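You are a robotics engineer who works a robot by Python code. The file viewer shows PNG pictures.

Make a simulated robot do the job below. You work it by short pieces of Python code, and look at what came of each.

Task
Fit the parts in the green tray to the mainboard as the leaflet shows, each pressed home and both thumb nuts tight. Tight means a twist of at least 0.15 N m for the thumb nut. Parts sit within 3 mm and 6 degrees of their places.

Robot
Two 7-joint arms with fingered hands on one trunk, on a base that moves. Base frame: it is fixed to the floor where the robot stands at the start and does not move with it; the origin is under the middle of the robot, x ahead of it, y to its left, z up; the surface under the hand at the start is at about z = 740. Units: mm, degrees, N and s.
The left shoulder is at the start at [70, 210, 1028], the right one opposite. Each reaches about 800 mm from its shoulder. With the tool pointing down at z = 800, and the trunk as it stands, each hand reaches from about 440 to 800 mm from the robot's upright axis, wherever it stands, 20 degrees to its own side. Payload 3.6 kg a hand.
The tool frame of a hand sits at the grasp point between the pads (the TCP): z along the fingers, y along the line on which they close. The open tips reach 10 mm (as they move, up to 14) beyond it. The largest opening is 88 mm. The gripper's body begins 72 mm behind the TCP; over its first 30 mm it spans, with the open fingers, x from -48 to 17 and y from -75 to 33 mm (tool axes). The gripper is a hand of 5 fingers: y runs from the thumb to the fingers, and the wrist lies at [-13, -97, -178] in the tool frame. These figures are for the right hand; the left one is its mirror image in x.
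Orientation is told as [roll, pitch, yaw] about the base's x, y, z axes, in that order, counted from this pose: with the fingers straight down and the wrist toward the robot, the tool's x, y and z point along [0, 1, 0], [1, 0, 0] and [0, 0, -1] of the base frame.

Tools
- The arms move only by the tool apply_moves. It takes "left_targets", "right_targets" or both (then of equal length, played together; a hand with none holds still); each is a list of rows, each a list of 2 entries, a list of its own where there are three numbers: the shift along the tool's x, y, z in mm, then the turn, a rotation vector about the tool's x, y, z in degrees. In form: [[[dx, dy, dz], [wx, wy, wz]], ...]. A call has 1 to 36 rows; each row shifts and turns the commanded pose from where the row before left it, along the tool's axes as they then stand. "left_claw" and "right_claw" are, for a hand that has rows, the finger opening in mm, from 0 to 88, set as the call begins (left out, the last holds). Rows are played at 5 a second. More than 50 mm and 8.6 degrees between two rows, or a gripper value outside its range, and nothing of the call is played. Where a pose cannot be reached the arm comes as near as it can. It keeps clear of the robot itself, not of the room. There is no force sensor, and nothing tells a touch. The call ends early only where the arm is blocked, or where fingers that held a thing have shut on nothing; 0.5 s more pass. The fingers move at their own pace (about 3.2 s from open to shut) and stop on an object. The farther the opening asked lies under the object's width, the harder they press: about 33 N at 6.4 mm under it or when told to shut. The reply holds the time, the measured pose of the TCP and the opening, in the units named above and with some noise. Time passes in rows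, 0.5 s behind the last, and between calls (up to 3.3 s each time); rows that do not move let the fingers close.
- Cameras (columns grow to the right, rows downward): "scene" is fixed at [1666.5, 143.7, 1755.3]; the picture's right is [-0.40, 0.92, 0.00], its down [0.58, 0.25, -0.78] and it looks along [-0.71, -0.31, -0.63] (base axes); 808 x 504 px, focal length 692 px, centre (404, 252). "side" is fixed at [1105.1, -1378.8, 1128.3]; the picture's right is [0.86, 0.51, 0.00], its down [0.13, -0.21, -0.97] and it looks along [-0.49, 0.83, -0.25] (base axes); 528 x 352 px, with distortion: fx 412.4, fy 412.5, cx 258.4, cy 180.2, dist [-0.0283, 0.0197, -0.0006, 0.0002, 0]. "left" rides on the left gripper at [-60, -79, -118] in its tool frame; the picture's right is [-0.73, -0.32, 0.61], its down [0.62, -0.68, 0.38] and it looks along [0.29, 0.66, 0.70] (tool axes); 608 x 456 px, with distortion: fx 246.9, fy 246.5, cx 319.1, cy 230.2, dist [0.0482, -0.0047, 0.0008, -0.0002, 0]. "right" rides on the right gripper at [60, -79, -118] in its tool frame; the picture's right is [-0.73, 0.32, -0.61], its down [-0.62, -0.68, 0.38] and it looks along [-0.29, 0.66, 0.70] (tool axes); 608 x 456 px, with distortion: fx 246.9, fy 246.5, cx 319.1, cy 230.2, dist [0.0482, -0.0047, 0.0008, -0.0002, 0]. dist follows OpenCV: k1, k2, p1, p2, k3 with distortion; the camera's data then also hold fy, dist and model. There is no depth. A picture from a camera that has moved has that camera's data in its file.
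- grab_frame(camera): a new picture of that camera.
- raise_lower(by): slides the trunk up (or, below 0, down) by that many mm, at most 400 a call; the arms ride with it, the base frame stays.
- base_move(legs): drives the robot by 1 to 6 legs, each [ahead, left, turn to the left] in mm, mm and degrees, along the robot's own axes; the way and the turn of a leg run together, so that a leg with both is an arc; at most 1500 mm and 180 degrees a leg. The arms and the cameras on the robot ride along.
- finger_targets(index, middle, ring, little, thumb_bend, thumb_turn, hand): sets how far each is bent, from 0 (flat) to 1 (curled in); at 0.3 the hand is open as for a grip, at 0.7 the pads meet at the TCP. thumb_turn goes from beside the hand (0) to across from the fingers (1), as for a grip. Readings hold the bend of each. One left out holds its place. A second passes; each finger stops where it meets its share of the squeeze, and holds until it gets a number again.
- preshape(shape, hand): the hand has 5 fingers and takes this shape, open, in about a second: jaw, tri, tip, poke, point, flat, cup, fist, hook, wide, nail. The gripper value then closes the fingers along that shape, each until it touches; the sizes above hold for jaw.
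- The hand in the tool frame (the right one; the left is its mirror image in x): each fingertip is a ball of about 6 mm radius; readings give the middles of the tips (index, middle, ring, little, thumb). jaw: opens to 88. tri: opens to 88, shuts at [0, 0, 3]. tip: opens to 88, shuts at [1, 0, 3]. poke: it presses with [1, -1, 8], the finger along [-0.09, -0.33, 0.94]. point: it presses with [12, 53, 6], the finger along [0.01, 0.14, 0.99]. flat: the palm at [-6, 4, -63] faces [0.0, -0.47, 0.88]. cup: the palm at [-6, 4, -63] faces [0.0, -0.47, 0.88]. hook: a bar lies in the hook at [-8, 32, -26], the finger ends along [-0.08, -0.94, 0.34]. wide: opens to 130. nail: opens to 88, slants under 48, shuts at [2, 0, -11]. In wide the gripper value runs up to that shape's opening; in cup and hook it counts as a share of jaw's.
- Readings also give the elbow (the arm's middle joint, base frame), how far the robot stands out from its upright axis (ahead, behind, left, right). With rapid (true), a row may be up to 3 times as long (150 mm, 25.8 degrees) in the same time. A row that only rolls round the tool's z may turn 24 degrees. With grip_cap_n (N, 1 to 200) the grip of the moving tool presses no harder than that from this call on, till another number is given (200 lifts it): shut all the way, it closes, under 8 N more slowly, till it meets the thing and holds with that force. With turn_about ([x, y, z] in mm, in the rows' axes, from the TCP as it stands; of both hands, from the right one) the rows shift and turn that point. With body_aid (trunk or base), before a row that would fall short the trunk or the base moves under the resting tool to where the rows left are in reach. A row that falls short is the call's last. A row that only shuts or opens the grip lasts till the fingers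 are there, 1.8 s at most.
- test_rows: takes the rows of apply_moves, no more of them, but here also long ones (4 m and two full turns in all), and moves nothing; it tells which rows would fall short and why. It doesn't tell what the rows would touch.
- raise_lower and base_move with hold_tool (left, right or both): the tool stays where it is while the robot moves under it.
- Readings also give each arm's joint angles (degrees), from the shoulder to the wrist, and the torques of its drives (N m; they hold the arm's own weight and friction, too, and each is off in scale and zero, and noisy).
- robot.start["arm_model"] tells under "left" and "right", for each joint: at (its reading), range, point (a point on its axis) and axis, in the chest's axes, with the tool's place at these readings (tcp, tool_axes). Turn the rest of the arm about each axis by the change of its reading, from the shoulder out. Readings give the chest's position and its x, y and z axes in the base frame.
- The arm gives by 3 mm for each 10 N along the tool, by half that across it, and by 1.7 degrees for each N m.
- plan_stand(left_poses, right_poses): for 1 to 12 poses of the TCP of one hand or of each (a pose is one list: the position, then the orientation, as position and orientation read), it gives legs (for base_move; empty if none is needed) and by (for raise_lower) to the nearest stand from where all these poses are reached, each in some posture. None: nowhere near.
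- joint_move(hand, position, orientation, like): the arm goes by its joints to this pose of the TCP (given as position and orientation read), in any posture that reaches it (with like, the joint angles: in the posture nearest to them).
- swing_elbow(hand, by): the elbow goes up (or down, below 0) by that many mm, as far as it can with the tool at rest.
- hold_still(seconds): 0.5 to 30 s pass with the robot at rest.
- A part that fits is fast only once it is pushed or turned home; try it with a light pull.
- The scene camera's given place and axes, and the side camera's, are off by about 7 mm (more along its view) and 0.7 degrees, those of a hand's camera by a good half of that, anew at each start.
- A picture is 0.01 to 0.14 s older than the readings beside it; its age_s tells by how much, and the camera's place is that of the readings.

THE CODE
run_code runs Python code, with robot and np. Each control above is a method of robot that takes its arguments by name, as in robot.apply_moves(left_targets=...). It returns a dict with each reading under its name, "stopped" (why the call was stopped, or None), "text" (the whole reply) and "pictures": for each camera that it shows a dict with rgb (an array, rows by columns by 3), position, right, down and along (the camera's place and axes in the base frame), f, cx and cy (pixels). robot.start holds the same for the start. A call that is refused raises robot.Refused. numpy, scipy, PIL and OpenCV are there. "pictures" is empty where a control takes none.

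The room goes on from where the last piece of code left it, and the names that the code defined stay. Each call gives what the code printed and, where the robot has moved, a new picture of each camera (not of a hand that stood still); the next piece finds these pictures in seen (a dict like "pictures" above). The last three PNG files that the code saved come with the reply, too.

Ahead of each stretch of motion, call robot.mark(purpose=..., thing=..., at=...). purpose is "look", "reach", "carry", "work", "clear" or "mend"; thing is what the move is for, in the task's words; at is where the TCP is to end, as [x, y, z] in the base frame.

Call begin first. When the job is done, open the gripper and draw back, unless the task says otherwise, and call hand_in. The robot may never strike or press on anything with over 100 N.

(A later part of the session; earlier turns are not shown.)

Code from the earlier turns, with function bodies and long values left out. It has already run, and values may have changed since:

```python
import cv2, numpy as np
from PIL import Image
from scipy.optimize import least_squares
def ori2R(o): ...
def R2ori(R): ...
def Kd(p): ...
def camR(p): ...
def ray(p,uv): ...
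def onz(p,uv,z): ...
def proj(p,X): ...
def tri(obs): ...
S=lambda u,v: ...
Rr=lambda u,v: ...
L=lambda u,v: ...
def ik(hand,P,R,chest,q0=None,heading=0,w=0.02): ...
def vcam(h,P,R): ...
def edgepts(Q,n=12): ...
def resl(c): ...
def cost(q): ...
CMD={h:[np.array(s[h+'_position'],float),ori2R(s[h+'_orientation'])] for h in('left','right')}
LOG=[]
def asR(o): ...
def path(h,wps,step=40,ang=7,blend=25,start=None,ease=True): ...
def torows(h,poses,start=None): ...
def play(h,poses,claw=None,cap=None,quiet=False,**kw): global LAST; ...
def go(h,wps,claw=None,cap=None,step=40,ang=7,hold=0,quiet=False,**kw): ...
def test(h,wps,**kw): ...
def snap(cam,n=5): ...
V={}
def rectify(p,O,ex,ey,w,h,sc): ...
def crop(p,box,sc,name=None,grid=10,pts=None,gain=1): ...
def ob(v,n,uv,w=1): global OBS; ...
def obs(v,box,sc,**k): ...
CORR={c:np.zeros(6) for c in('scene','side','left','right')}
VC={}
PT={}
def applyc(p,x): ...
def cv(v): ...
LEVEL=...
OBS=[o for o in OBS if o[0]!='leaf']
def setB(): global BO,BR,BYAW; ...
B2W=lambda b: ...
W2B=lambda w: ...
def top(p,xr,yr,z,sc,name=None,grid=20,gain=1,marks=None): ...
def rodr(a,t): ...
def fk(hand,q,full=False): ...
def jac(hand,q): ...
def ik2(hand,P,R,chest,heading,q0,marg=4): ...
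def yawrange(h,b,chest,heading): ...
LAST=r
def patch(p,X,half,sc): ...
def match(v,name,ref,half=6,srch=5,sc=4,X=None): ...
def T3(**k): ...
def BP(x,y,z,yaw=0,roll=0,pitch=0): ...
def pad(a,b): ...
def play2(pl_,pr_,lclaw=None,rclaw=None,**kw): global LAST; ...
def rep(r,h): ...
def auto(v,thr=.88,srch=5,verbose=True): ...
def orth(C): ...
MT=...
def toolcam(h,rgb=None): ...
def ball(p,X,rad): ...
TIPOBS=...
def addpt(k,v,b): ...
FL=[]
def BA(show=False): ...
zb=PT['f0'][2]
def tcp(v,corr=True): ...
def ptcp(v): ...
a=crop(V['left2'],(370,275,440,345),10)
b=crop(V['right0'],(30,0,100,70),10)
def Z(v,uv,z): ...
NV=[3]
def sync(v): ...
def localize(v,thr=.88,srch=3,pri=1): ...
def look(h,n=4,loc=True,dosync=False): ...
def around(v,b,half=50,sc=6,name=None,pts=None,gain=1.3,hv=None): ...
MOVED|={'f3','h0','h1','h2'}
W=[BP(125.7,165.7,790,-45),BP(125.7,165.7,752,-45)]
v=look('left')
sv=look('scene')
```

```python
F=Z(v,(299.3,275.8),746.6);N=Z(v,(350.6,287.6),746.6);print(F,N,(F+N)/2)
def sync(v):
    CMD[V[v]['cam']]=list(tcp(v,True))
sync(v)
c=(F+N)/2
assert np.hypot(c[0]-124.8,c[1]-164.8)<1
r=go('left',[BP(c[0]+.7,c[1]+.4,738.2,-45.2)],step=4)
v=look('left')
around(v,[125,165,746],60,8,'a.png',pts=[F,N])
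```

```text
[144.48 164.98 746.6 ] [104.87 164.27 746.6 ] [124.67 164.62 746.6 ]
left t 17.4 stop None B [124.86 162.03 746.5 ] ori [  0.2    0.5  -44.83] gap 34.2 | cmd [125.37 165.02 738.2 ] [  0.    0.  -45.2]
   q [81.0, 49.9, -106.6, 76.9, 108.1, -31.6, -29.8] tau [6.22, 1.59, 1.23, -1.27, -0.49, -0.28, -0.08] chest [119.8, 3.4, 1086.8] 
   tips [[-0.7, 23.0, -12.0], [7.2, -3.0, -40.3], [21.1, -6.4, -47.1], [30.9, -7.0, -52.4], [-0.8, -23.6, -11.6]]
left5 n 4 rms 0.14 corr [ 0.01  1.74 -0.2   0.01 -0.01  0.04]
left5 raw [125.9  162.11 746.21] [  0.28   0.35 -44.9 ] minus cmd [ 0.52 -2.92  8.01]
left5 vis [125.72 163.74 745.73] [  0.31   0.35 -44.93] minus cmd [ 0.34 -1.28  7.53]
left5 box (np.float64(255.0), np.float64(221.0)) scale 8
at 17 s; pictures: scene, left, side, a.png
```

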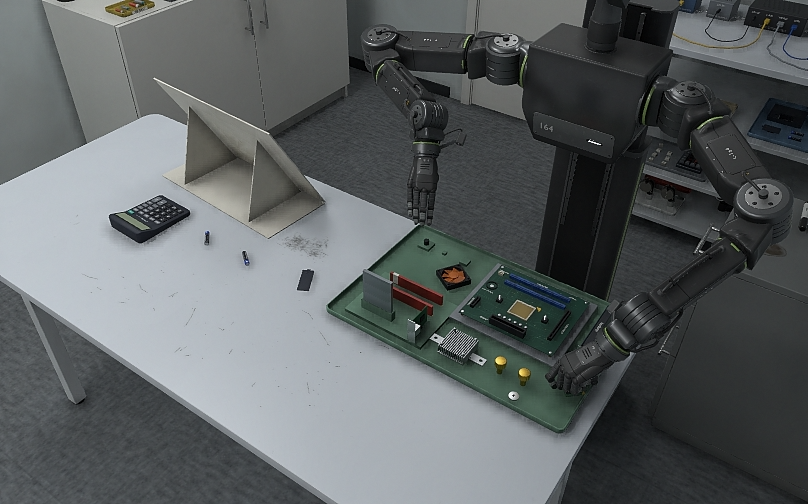

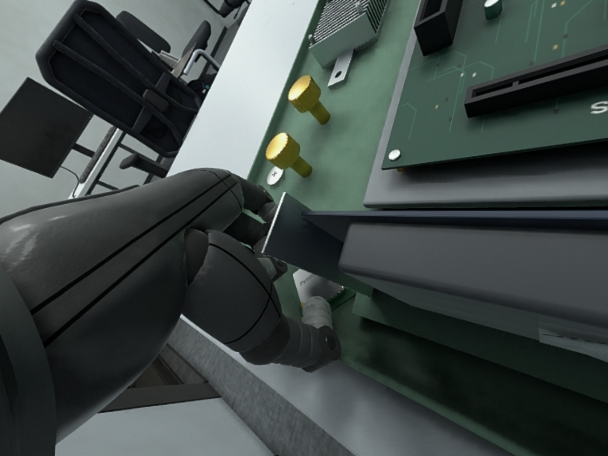

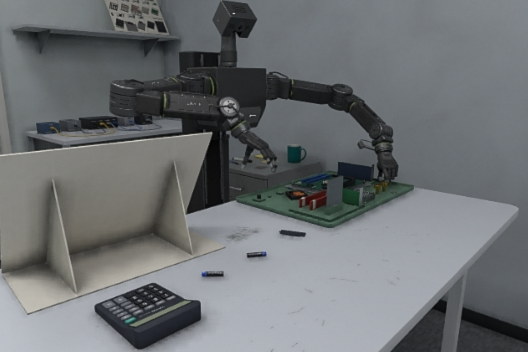

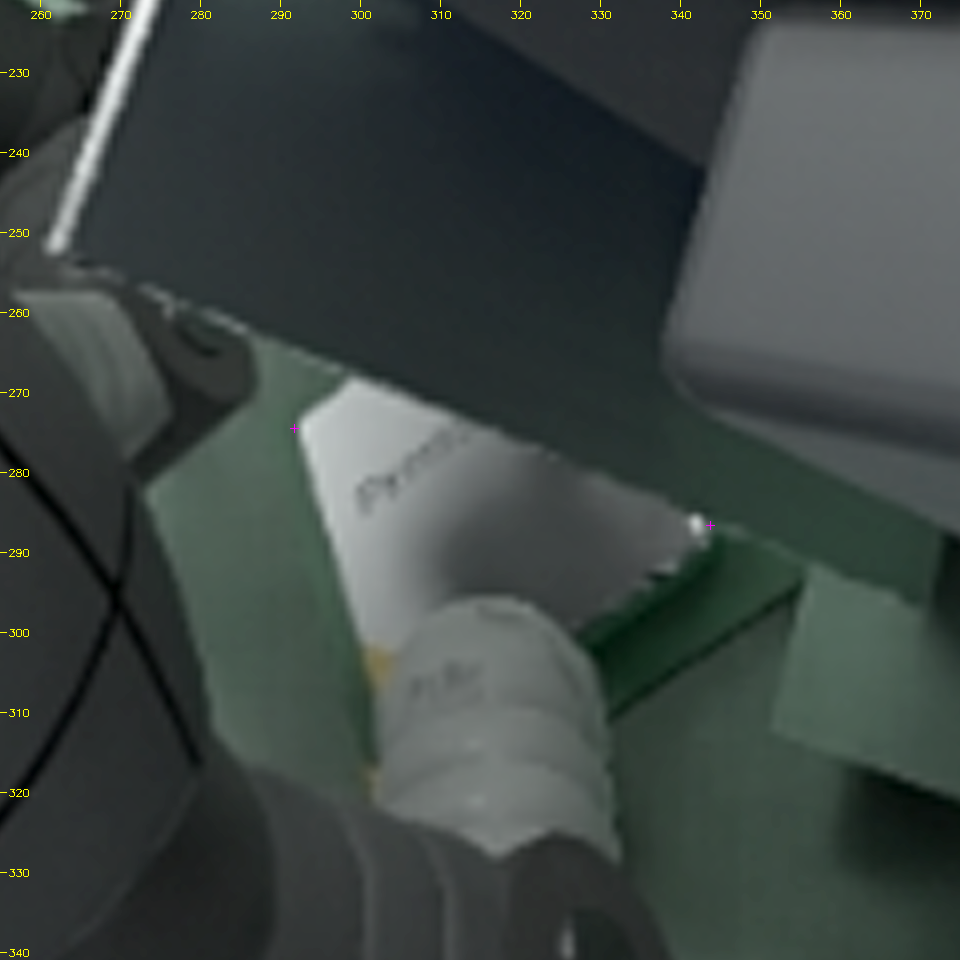

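```python
SIG=np.array([.6,.7,.35,.3,.05,.06,.04])
def wrench(h,r1,r0):
    P,T,J=jac(h,r1[h+'_joint angles']);J[:3]/=1000
    dt=np.array(r1[h+'_joint torques'])-r0[h+'_joint torques']
    A=-J.T@np.kron(np.eye(2),T)
    w=np.linalg.lstsq(A/SIG[:,None],dt/SIG,rcond=None)[0]
    w3=np.linalg.lstsq((A/SIG[:,None])[:,[2,3,4]],dt/SIG,rcond=None)[0]
    print('wrench on tool (tool axes)',w,'| vertical only: F',w3[0].round(1),'at x,y',(-w3[2]/w3[0]*1000).round(1),(w3[1]/w3[0]*1000).round(1))
    return w
wrench('left',LOG[-1][1],LOG[-2][1])
sv=look('scene');dv=look('side')
a=around(sv,[115,175,760],30,12,gain=1.7);b=around(dv,[115,175,770],30,12,gain=1.7)
Image.fromarray(np.hstack([a,b])).save('a.png')
crop(V[v],(270,260,400,400),8,'b.png',gain=2)
```

```text
wrench on tool (tool axes) [  0.42   1.42 -13.1    0.32  -0.31   0.27] | vertical only: F -13.7 at x,y -5.6 -16.4
scene6 box (np.float64(550.0), np.float64(350.0)) scale 12
side7 box (np.float64(351.0), np.float64(146.0)) scale 12
at 17 s; pictures: a.png, b.png
```

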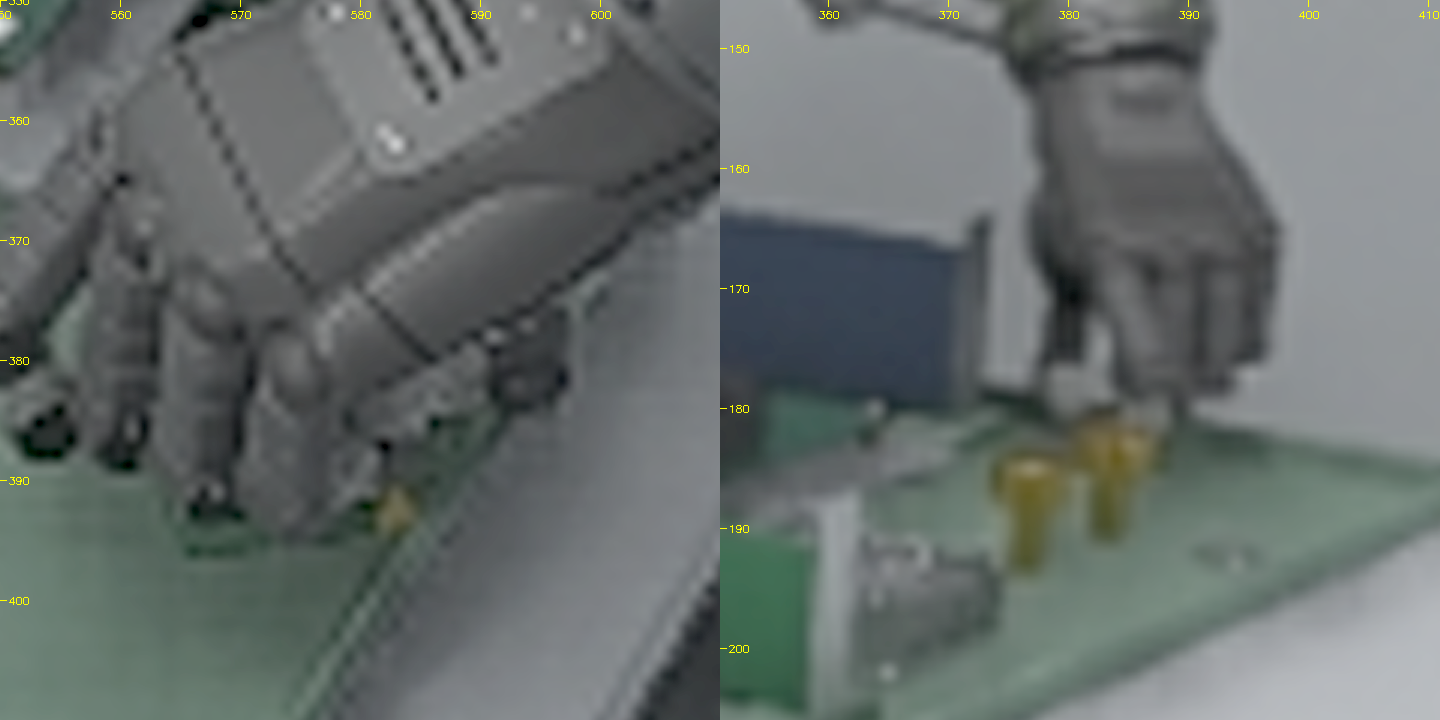

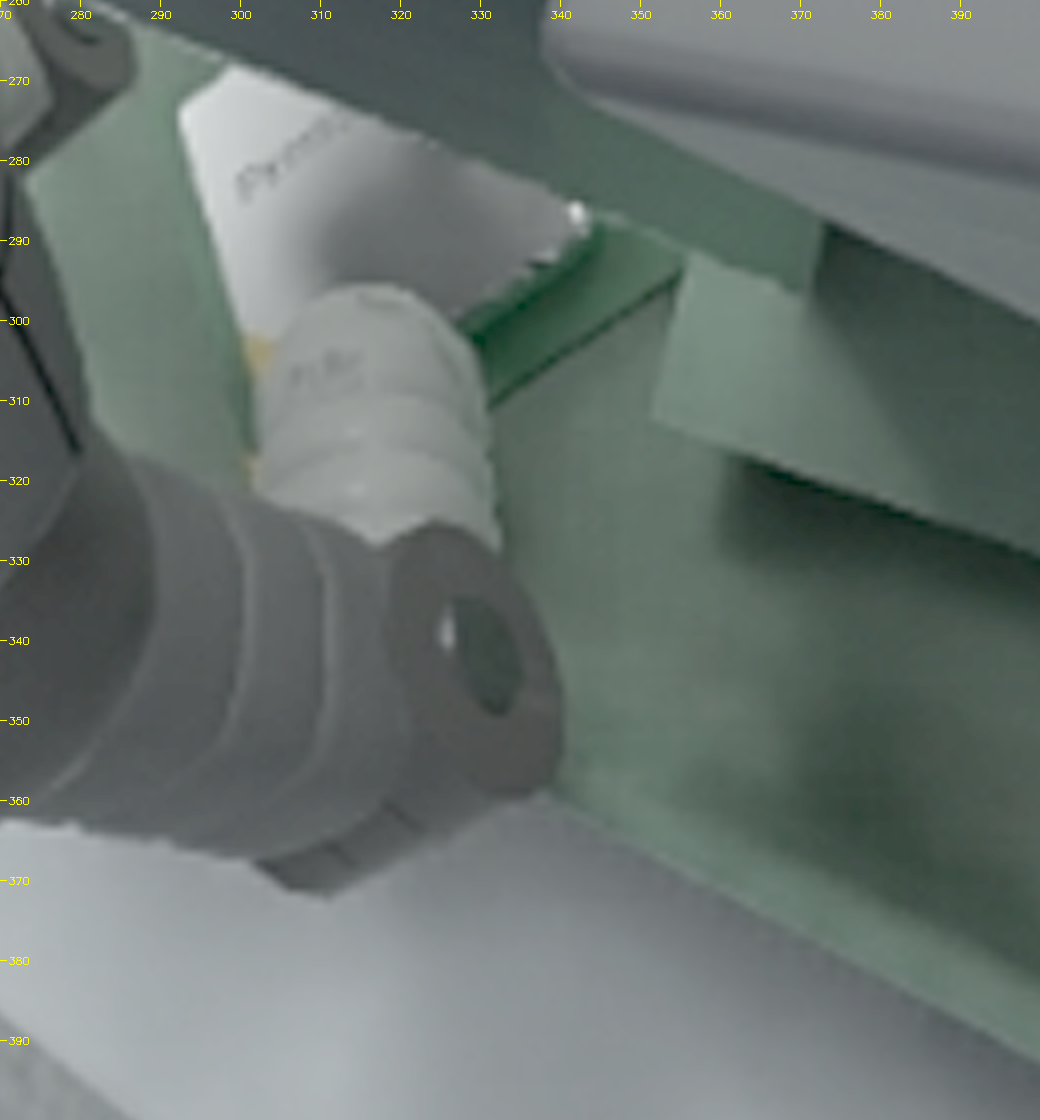

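```python
rfree=LOG[-2][1]
robot.mark(purpose='reach',thing='processor',at=B2W([124.3,166.1,743]).tolist())
ps=[BP(125.2,165.2,745,-45.2),BP(124.3,166.1,747,-45.2),BP(124.3,166.1,746,-45.2),BP(124.3,166.1,743.5,-45.2),BP(124.3,166.1,741.5,-45.2)]
r=play('left',ps);wrench('left',r,rfree)
v=look('left')
around(v,[125,165,746],60,8,'a.png',pts=[F,N])
```

```text
left t 18.9 stop None B [126.71 162.95 746.3 ] ori [  0.3    0.3  -44.93] gap 35.1 | cmd [124.3 166.1 741.5] [  0.    0.  -45.2]
   q [80.8, 50.4, -106.2, 77.3, 107.9, -31.8, -29.7] tau [8.71, 2.66, 2.6, -1.51, -0.49, -0.38, -0.09] chest [121.4, 2.7, 1085.4] 
   tips [[-0.7, 23.0, -12.0], [7.2, -3.0, -40.3], [21.1, -6.4, -47.1], [30.9, -7.0, -52.4], [-0.9, -23.1, -11.7]]
wrench on tool (tool axes) [ 0.55  3.92 -6.87  0.08 -0.36  0.27] | vertical only: F -8.3 at x,y -16.3 49.2
left8 n 4 rms 0.17 corr [-0.99  0.76 -0.37  0.03 -0.05  0.  ]
left8 raw [124.92 163.78 745.18] [  0.25   0.35 -44.97] minus cmd [ 0.62 -2.32  3.68]
left8 vis [125.47 164.82 745.85] [  0.27   0.3  -44.97] minus cmd [ 1.17 -1.28  4.35]
left8 box (np.float64(256.0), np.float64(219.0)) scale 8
at 19 s; pictures: scene, side, a.png
```

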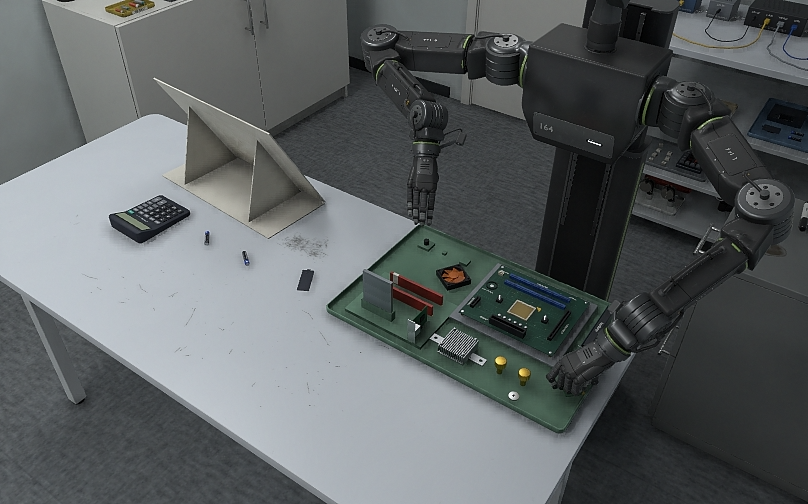

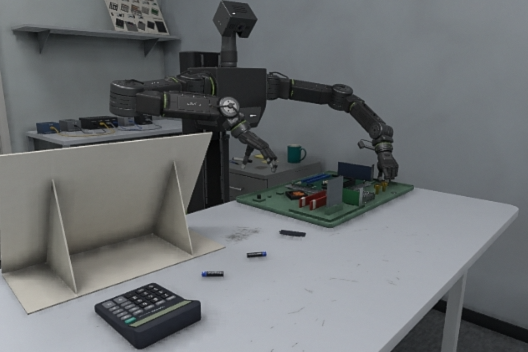

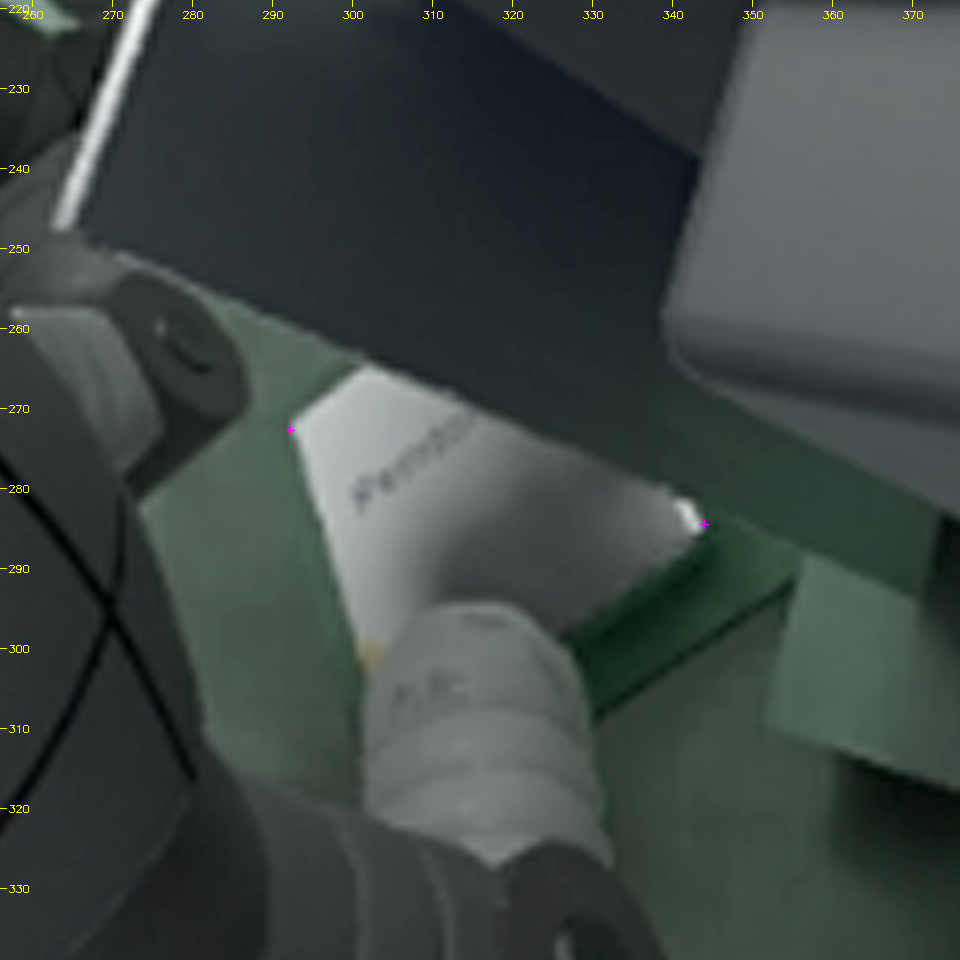

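```python
def onx(p,uv,x,ax=0):
    o,d=ray(p,uv);return o+d*(x-o[ax])/d[ax]
tl,tr=toolcam('left'),toolcam('right')
for x in(7,9,11):
    print(x,'hub nail',onx(tl,(329.5,342),-x),'hub jaw L',onx(tl,(339,346),-x),'hub jaw R',onx(tr,(275.5,337.5),x))
a=crop(V['right2'],(240,340,290,390),14,gain=1.6);b=crop(V['left0'],(325,345,375,395),14,gain=1.6)
Image.fromarray(np.hstack([a,b])).save('a.png')
ims=[top(w,(130,240),(160,220),z,4) for z in(750,754) for w in('left2','right0','scene0')]
Image.fromarray(np.hstack(ims)).save('b.png')
```

```text
7 hub nail [ -7.   -41.48 -19.83] hub jaw L [ -7.   -42.66 -13.76] hub jaw R [  7.   -43.65 -11.  ]
9 hub nail [ -9.   -42.71 -23.16] hub jaw L [ -9.   -43.84 -17.32] hub jaw R [  9.   -45.03 -15.36]
11 hub nail [-11.   -43.94 -26.49] hub jaw L [-11.   -45.03 -20.88] hub jaw R [ 11.   -46.4  -19.71]
at 19 s; pictures: a.png, b.png
```

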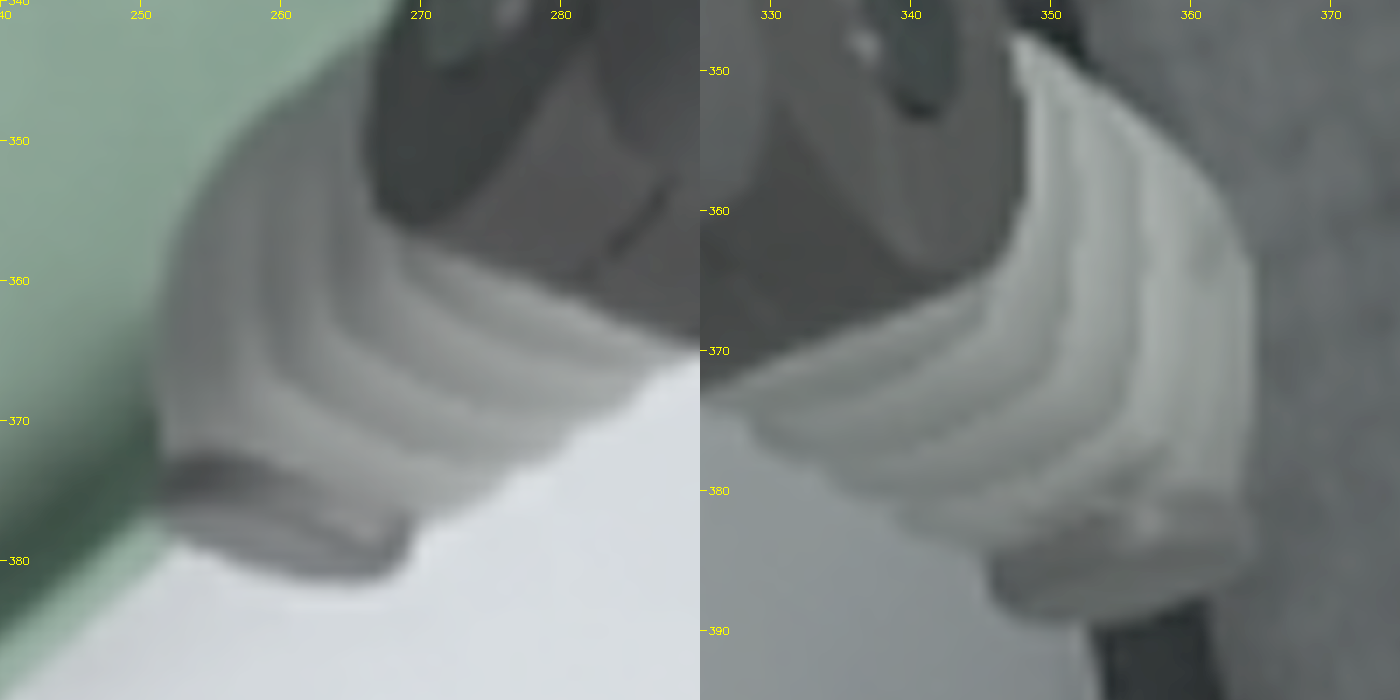

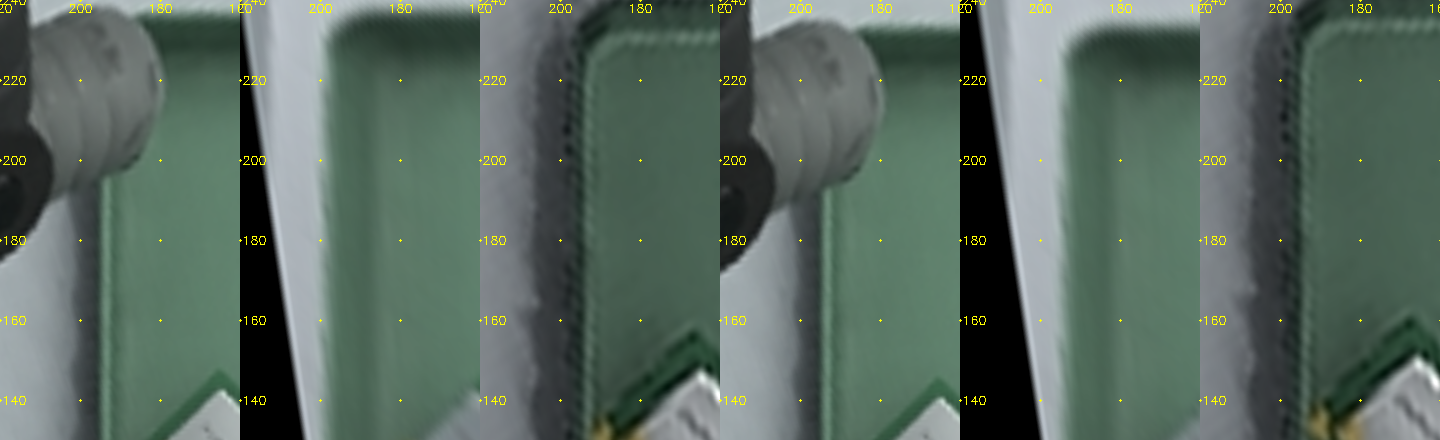

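```python
for w in('left3','left5','left8'):print(w,proj(cv(w),B2W([87.06,165.3,814.2])))
robot.mark(purpose='reach',thing='processor',at=B2W([124.8,165.4,745]).tolist())
r=play('left',[BP(124.8,165.5,744,-45.2)]*6,claw=21,cap=8);wrench('left',r,rfree)
v=look('left')
around(v,[125,165,746],60,8,'a.png',pts=[F,N])
```

```text
left3 [281.14 252.29]
left5 [262.85 249.73]
left8 [264.1  245.73]
left t 20.4 stop None B [123.65 162.89 745.8 ] ori [  0.3    0.1  -45.03] gap 21.1 | cmd [124.8 165.5 744. ] [  0.    0.  -45.2]
   q [80.8, 50.6, -106.2, 77.8, 107.7, -31.5, -29.6] tau [11.62, 1.99, 5.44, -0.6, -0.11, 0.27, -0.02] chest [121.6, 3.5, 1085.3] 
   tips [[-2.3, 16.3, -11.2], [7.2, -3.0, -40.3], [20.8, -6.3, -46.7], [30.9, -7.0, -52.4], [-1.0, -16.6, -11.9]]
wrench on tool (tool axes) [ 3.08  3.86 -0.13  0.29 -0.69  0.44] | vertical only: F -2.1 at x,y -22.9 79.2
left9 n 4 rms 0.12 corr [-1.04  1.38 -0.04 -0.01 -0.05 -0.  ]
left9 raw [124.02 163.24 744.97] [  0.14   0.13 -45.05] minus cmd [-0.78 -2.26  0.97]
left9 vis [124.82 164.87 745.18] [  0.18   0.1  -45.02] minus cmd [ 0.02 -0.63  1.18]
left9 box (np.float64(254.0), np.float64(218.0)) scale 8
at 20 s; pictures: scene, left, side, a.png
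```

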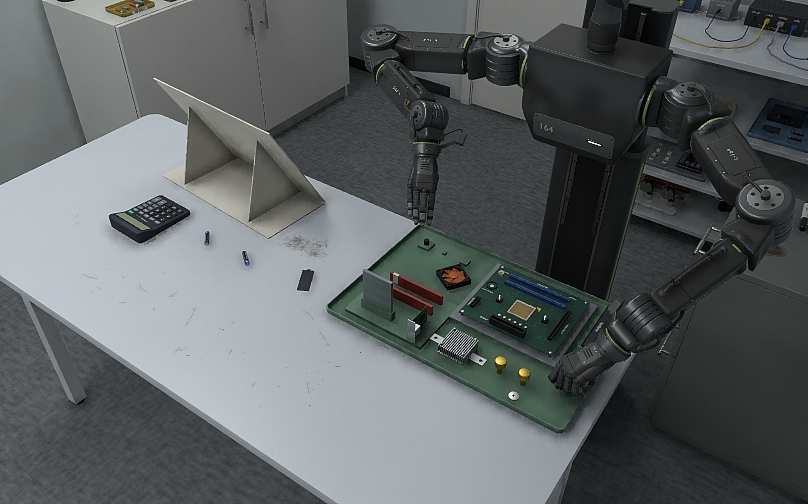

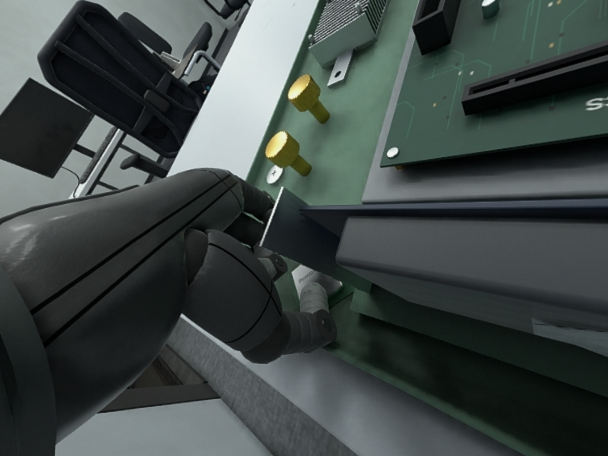

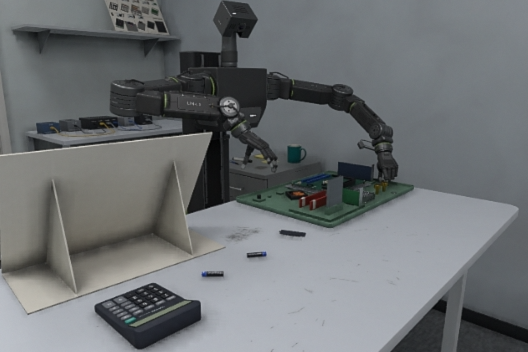

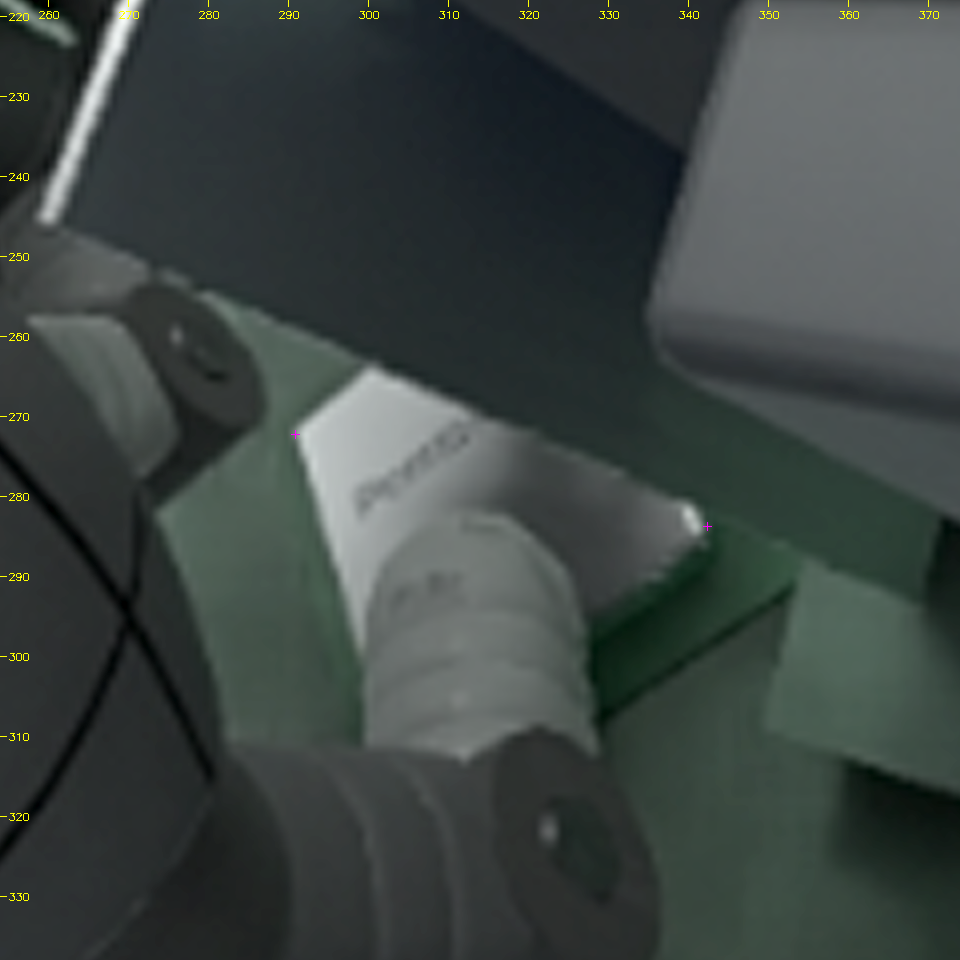

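```python
robot.mark(purpose='mend',thing='processor',at=B2W([125,165.3,742]).tolist())
ps=[BP(125,165.3,748,-45.2)]*5+[BP(125,165.3,z,-45.2) for z in(746,744,742,740)]
r=play('left',ps,claw=40);wrench('left',r,rfree)
v=look('left')
around(v,[125,165,746],60,8,'a.png',pts=[F,N])
```

```text
left t 22.6 stop None B [125.87 162.56 745.6 ] ori [  0.3    0.5  -44.83] gap 41.1 | cmd [125.  165.3 740. ] [  0.    0.  -45.2]
   q [80.6, 50.1, -105.9, 77.0, 107.6, -32.0, -29.5] tau [7.51, 1.6, 1.87, -1.65, -0.55, -0.08, -0.12] chest [119.9, 2.5, 1086.9] 
   tips [[-0.8, 26.5, -10.7], [7.2, -3.0, -40.3], [20.8, -6.3, -46.7], [30.9, -7.0, -52.4], [-1.4, -26.9, -12.4]]
wrench on tool (tool axes) [ -0.97   0.51 -11.66   0.17  -0.22   0.18] | vertical only: F -11.7 at x,y -17.5 -17.5
left10 n 4 rms 0.22 corr [-1.16  0.41 -0.62  0.08 -0.04  0.01]
left10 raw [124.75 163.42 744.51] [  0.27   0.56 -44.85] minus cmd [-0.25 -1.88  4.51]
left10 vis [125.29 164.12 745.6 ] [  0.27   0.49 -44.89] minus cmd [ 0.29 -1.18  5.6 ]
left10 box (np.float64(255.0), np.float64(220.0)) scale 8
at 23 s; pictures: scene, left, side, a.png
```

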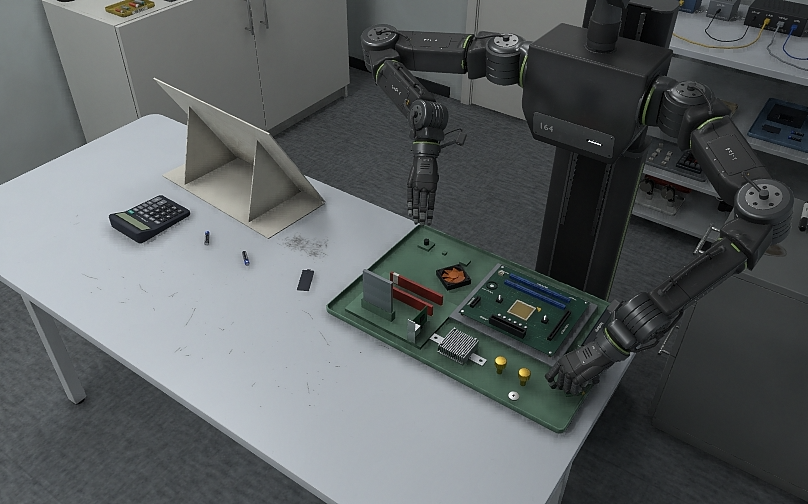

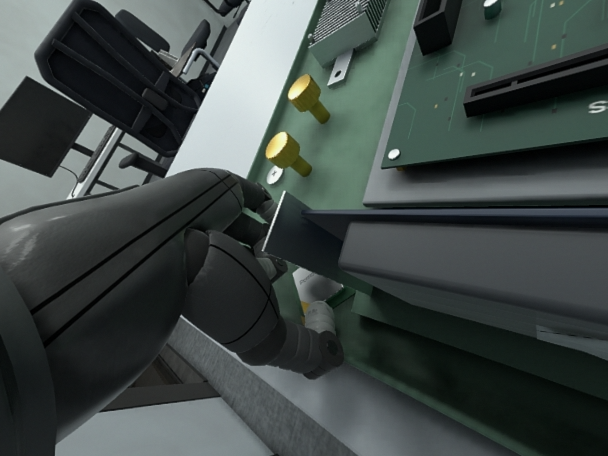

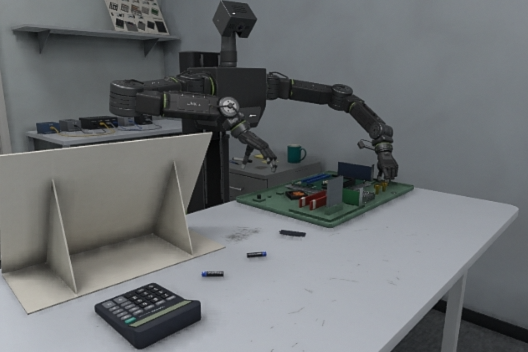

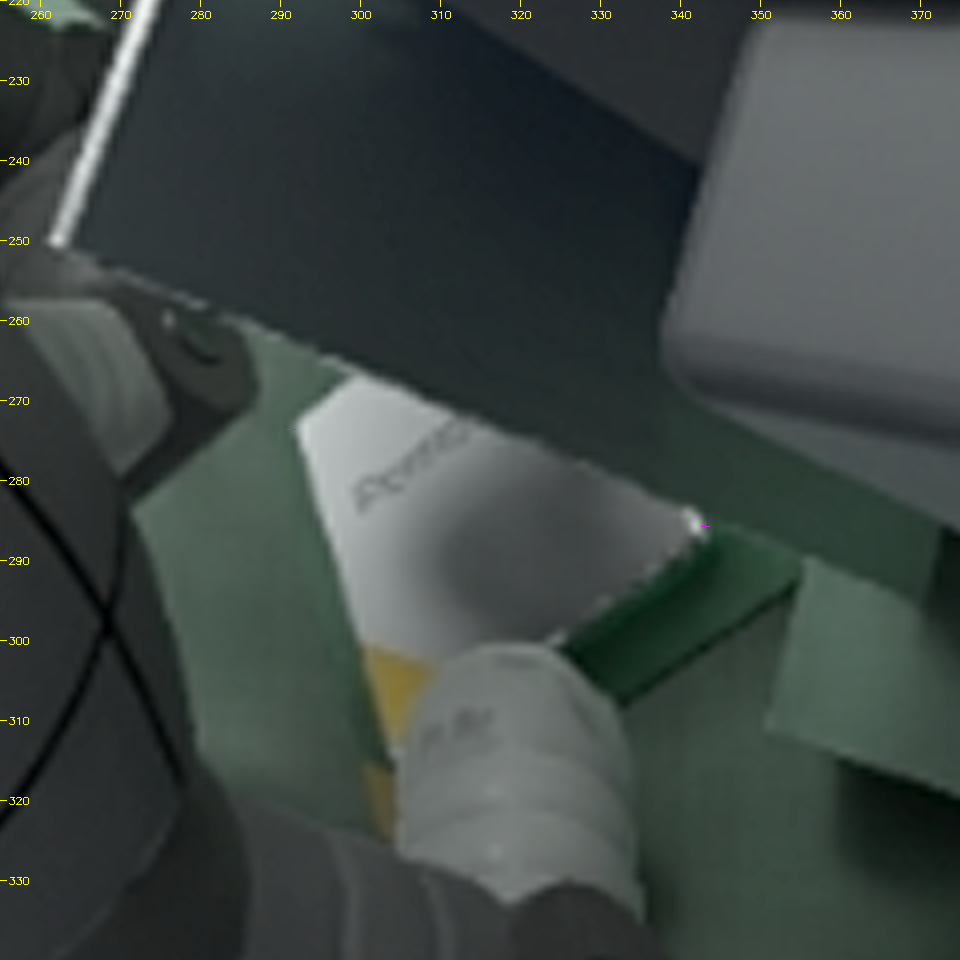

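```python
robot.mark(purpose='mend',thing='processor',at=B2W([124,164,758]).tolist())
r=go('left',[BP(125,165.3,772,-45.2)],step=12)
r=robot.preshape(shape='tri',hand='left');print(r['left_fingertips'])
r=play('left',[BP(124.5,164.5,z,-45.2) for z in(771.5,771,770.5,770,769,768,767,765,763,761,759,758)],claw=35);rfree=r
v=look('left')
tl=toolcam('left',V[v]['rgb'])
around(v,[125,165,746],60,8,'a.png',pts=[F,N])
```

```text
left t 23.9 stop None B [124.19 163.21 772.3 ] ori [  0.1    0.1  -44.93] gap 41.5 | cmd [125.  165.3 772. ] [  0.    0.  -45.2]
   q [83.5, 52.5, -105.3, 80.7, 105.9, -34.3, -26.7] tau [13.0, 1.69, 6.72, -0.19, 0.09, 0.4, 0.0] chest [122.9, 4.6, 1086.2] 
   tips [[-0.8, 26.5, -10.7], [7.2, -3.0, -40.3], [20.8, -6.3, -46.7], [30.9, -7.0, -52.4], [0.2, -26.7, -11.7]]
[[-6.9, 46.9, 2.5], [8.4, 48.4, 4.8], [20.8, -6.3, -46.7], [30.9, -7.0, -52.4], [-1.3, -48.3, 2.4]]
left t 27.6 stop None B [125.16 163.01 757.9 ] ori [  0.1    0.   -45.03] gap 35.0 | cmd [124.5 164.5 758. ] [  0.    0.  -45.2]
   q [82.0, 51.2, -106.3, 79.0, 107.2, -32.1, -28.4] tau [12.3, 2.1, 6.65, -0.32, 0.06, 0.43, -0.01] chest [120.5, 4.0, 1089.7] 
   tips [[-7.9, 23.6, 2.6], [7.8, 22.8, 3.2], [20.8, -6.3, -46.7], [30.2, -7.1, -52.1], [0.4, -24.0, 2.0]]
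left11 n 8 rms 0.13 corr [-0.66  0.17 -1.07  0.06 -0.02  0.01]
left11 raw [125.1  163.34 756.62] [  0.18   0.05 -45.01] minus cmd [ 0.6  -1.16 -1.38]
left11 vis [124.93 163.83 757.77] [  0.18  -0.   -45.05] minus cmd [ 0.43 -0.67 -0.23]
left11 box (np.float64(267.0), np.float64(225.0)) scale 8
at 28 s; pictures: scene, left, side, a.png
```

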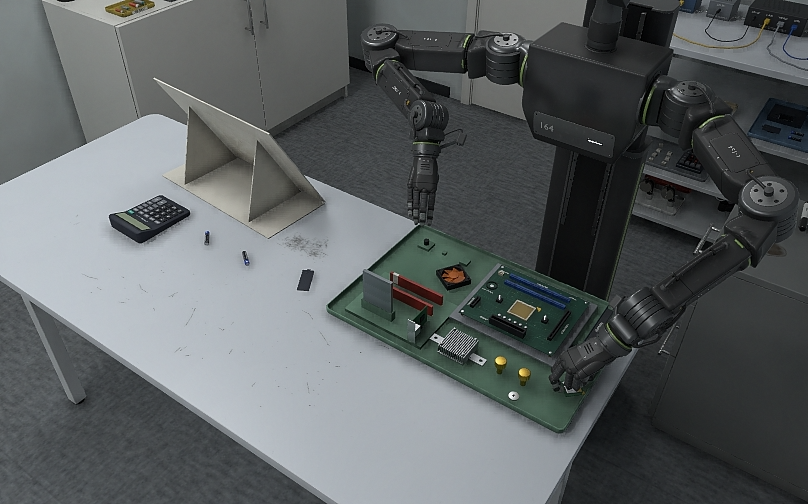

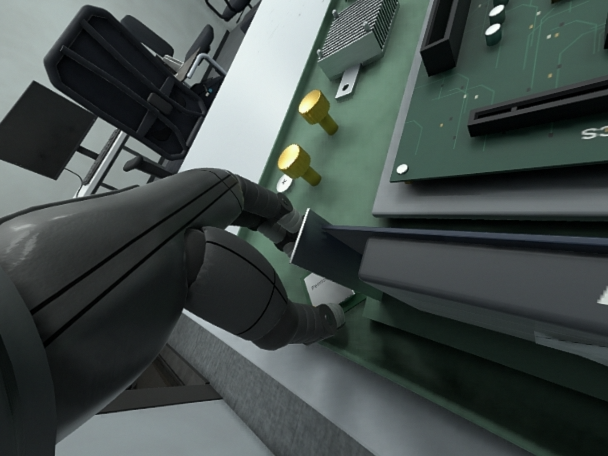

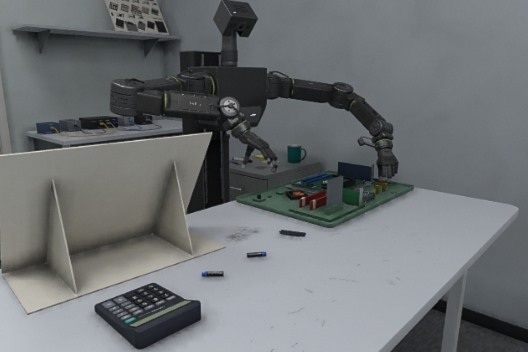

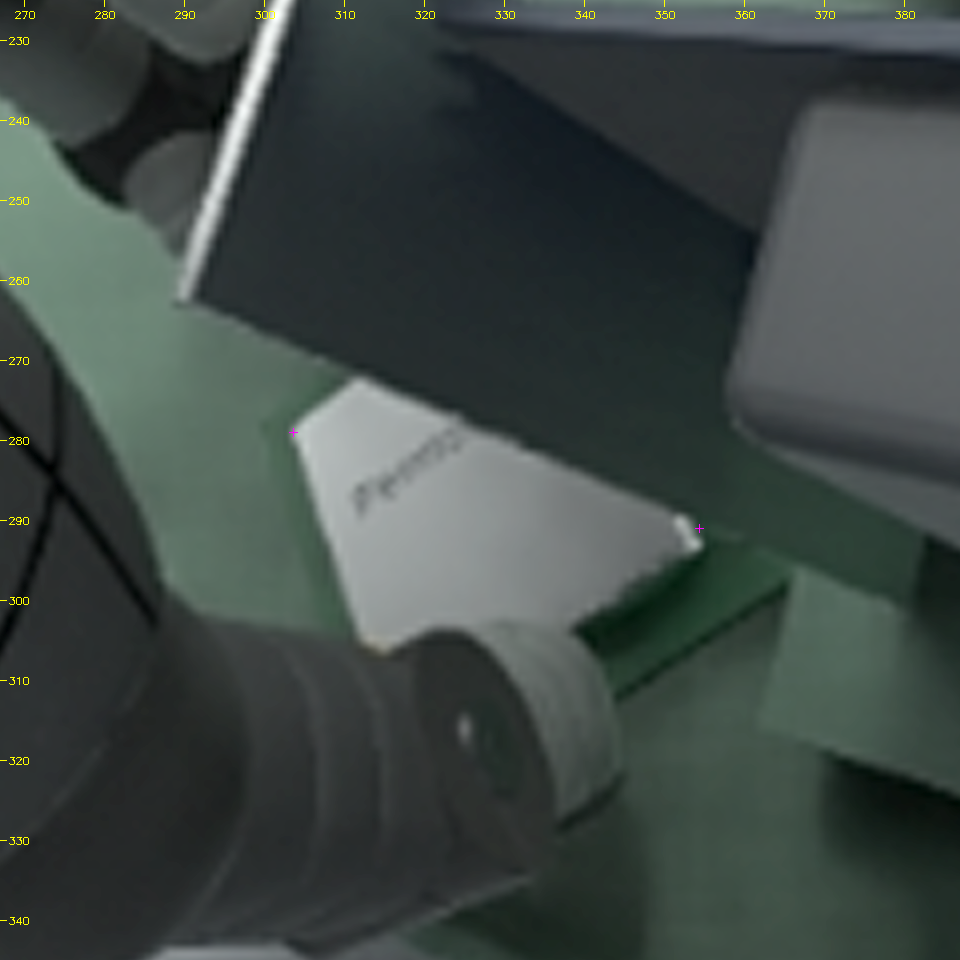

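```python
robot.mark(purpose='reach',thing='processor',at=B2W([124.6,165,751.5]).tolist())
r=go('left',[BP(124.6,165.0,751.3,-45.2)],step=3.5);wrench('left',r,rfree)
v=look('left')
if tcp(v)[0][2]<753.5:
    r=play('left',[BP(124.6,165.0,751.3,-45.2)]*6,claw=19,cap=10);wrench('left',r,rfree)
    v=look('left')
around(v,[125,165,746],60,8,'a.png',pts=[F,N])
```

```text
left t 28.5 stop None B [125.24 162.62 754.6 ] ori [  0.2   -0.3  -44.93] gap 35.1 | cmd [124.6 165.  751.3] [  0.    0.  -45.2]
   q [81.1, 50.8, -105.9, 78.1, 107.5, -31.8, -29.2] tau [10.49, 1.91, 4.09, -0.31, -0.25, 0.04, -0.02] chest [120.5, 3.0, 1088.2] 
   tips [[-7.9, 23.6, 2.6], [7.8, 22.8, 3.2], [20.8, -6.3, -46.7], [30.2, -7.1, -52.1], [0.4, -24.0, 2.0]]
wrench on tool (tool axes) [ 1.43  0.49 -4.85 -0.08 -0.45  0.33] | vertical only: F -5.4 at x,y -11.3 4.0
left12 n 6 rms 0.16 corr [-0.47  1.22 -0.36  0.01 -0.03  0.02]
left12 raw [125.15 162.69 753.55] [  0.19  -0.11 -45.  ] minus cmd [ 0.55 -2.31  2.25]
left12 vis [125.29 164.06 753.69] [  0.22  -0.13 -45.  ] minus cmd [ 0.69 -0.94  2.39]
left12 box (np.float64(263.0), np.float64(223.0)) scale 8
at 29 s; pictures: scene, left, side, a.png
```

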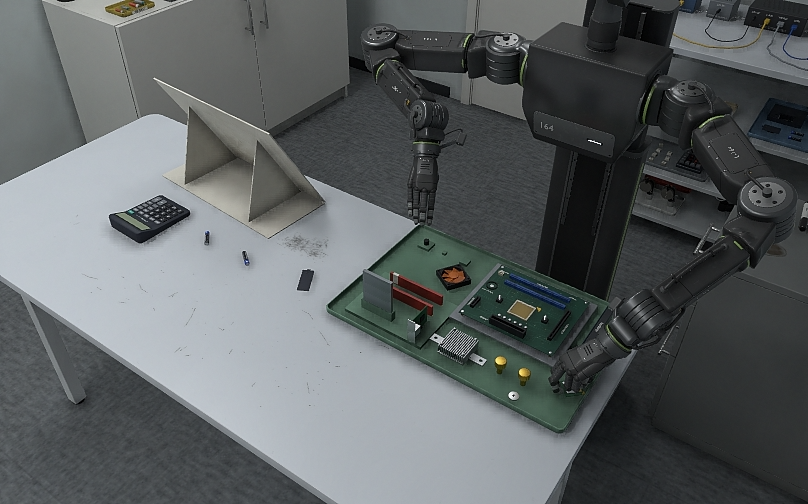

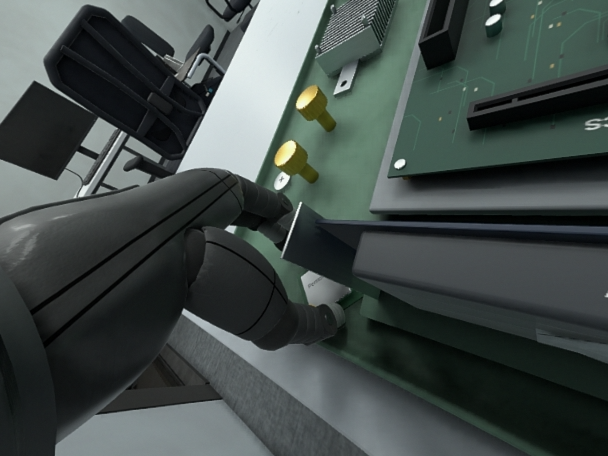

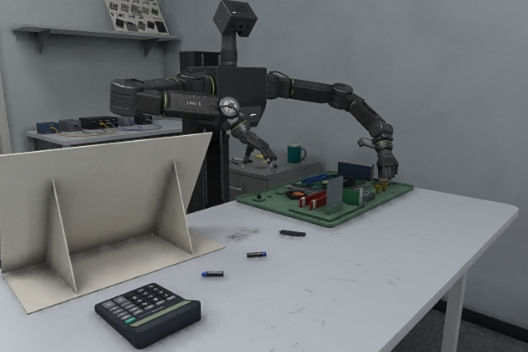

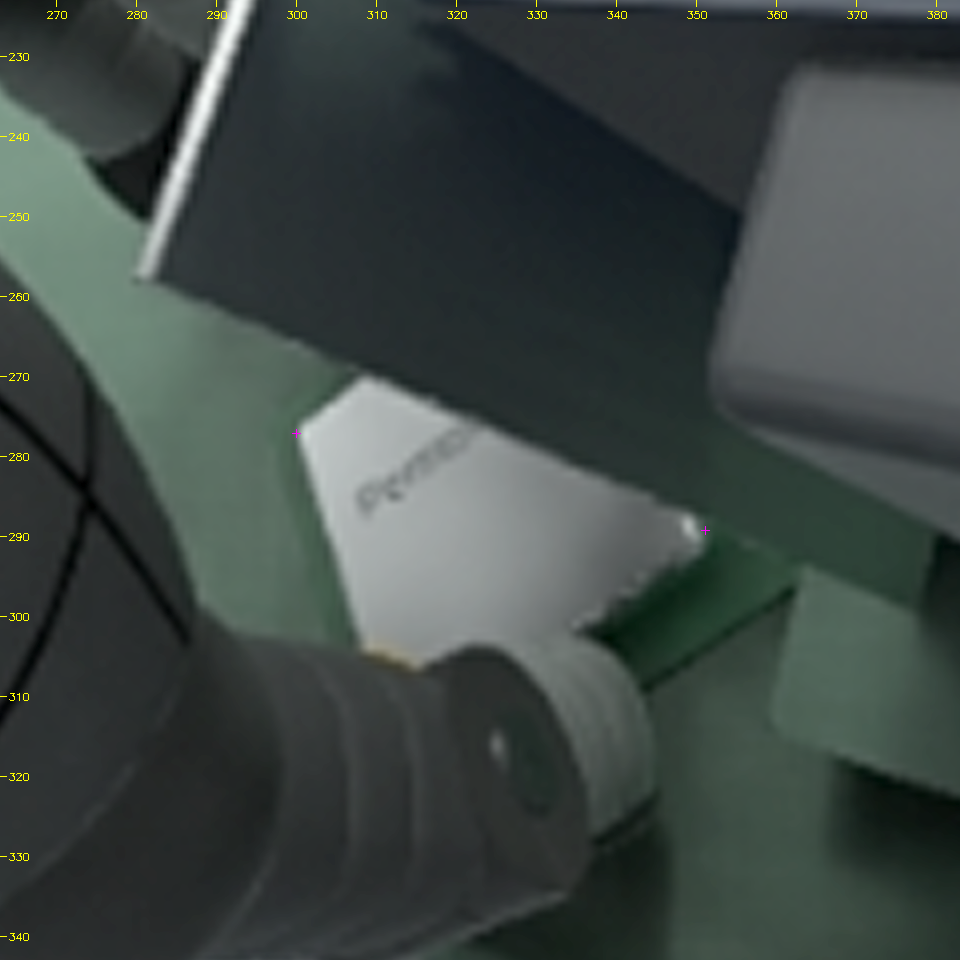

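```python
r=play('left',[BP(124.6,165.0,752.6,-45.2)]*6,claw=19,cap=8);wrench('left',r,rfree)
v=look('left')
around(v,[125,165,746],60,8,'a.png',pts=[F,N])
```

```text
left t 30.0 stop None B [125.38 162.45 755.1 ] ori [  0.2   -0.3  -44.93] gap 25.6 | cmd [124.6 165.  752.6] [  0.    0.  -45.2]
   q [81.3, 50.9, -105.9, 78.3, 107.3, -31.8, -29.0] tau [10.84, 1.85, 4.47, -0.6, -0.18, -0.06, 0.01] chest [120.8, 2.9, 1088.1] 
   tips [[-7.8, 16.0, 3.1], [7.1, 18.0, 4.0], [20.6, -6.7, -50.2], [30.7, -6.0, -55.1], [0.0, -20.4, 1.9]]
wrench on tool (tool axes) [-0.43 -0.77 -4.33 -0.39 -0.01  0.08] | vertical only: F -4.0 at x,y 0.2 54.6
left13 n 6 rms 0.16 corr [-0.44  1.27 -0.42  0.01 -0.03  0.02]
left13 raw [125.35 162.58 754.  ] [  0.22  -0.12 -44.98] minus cmd [ 0.75 -2.42  1.4 ]
left13 vis [125.41 163.98 754.13] [  0.25  -0.14 -44.99] minus cmd [ 0.81 -1.02  1.53]
left13 box (np.float64(264.0), np.float64(224.0)) scale 8
at 30 s; pictures: scene, left, side, a.png
```

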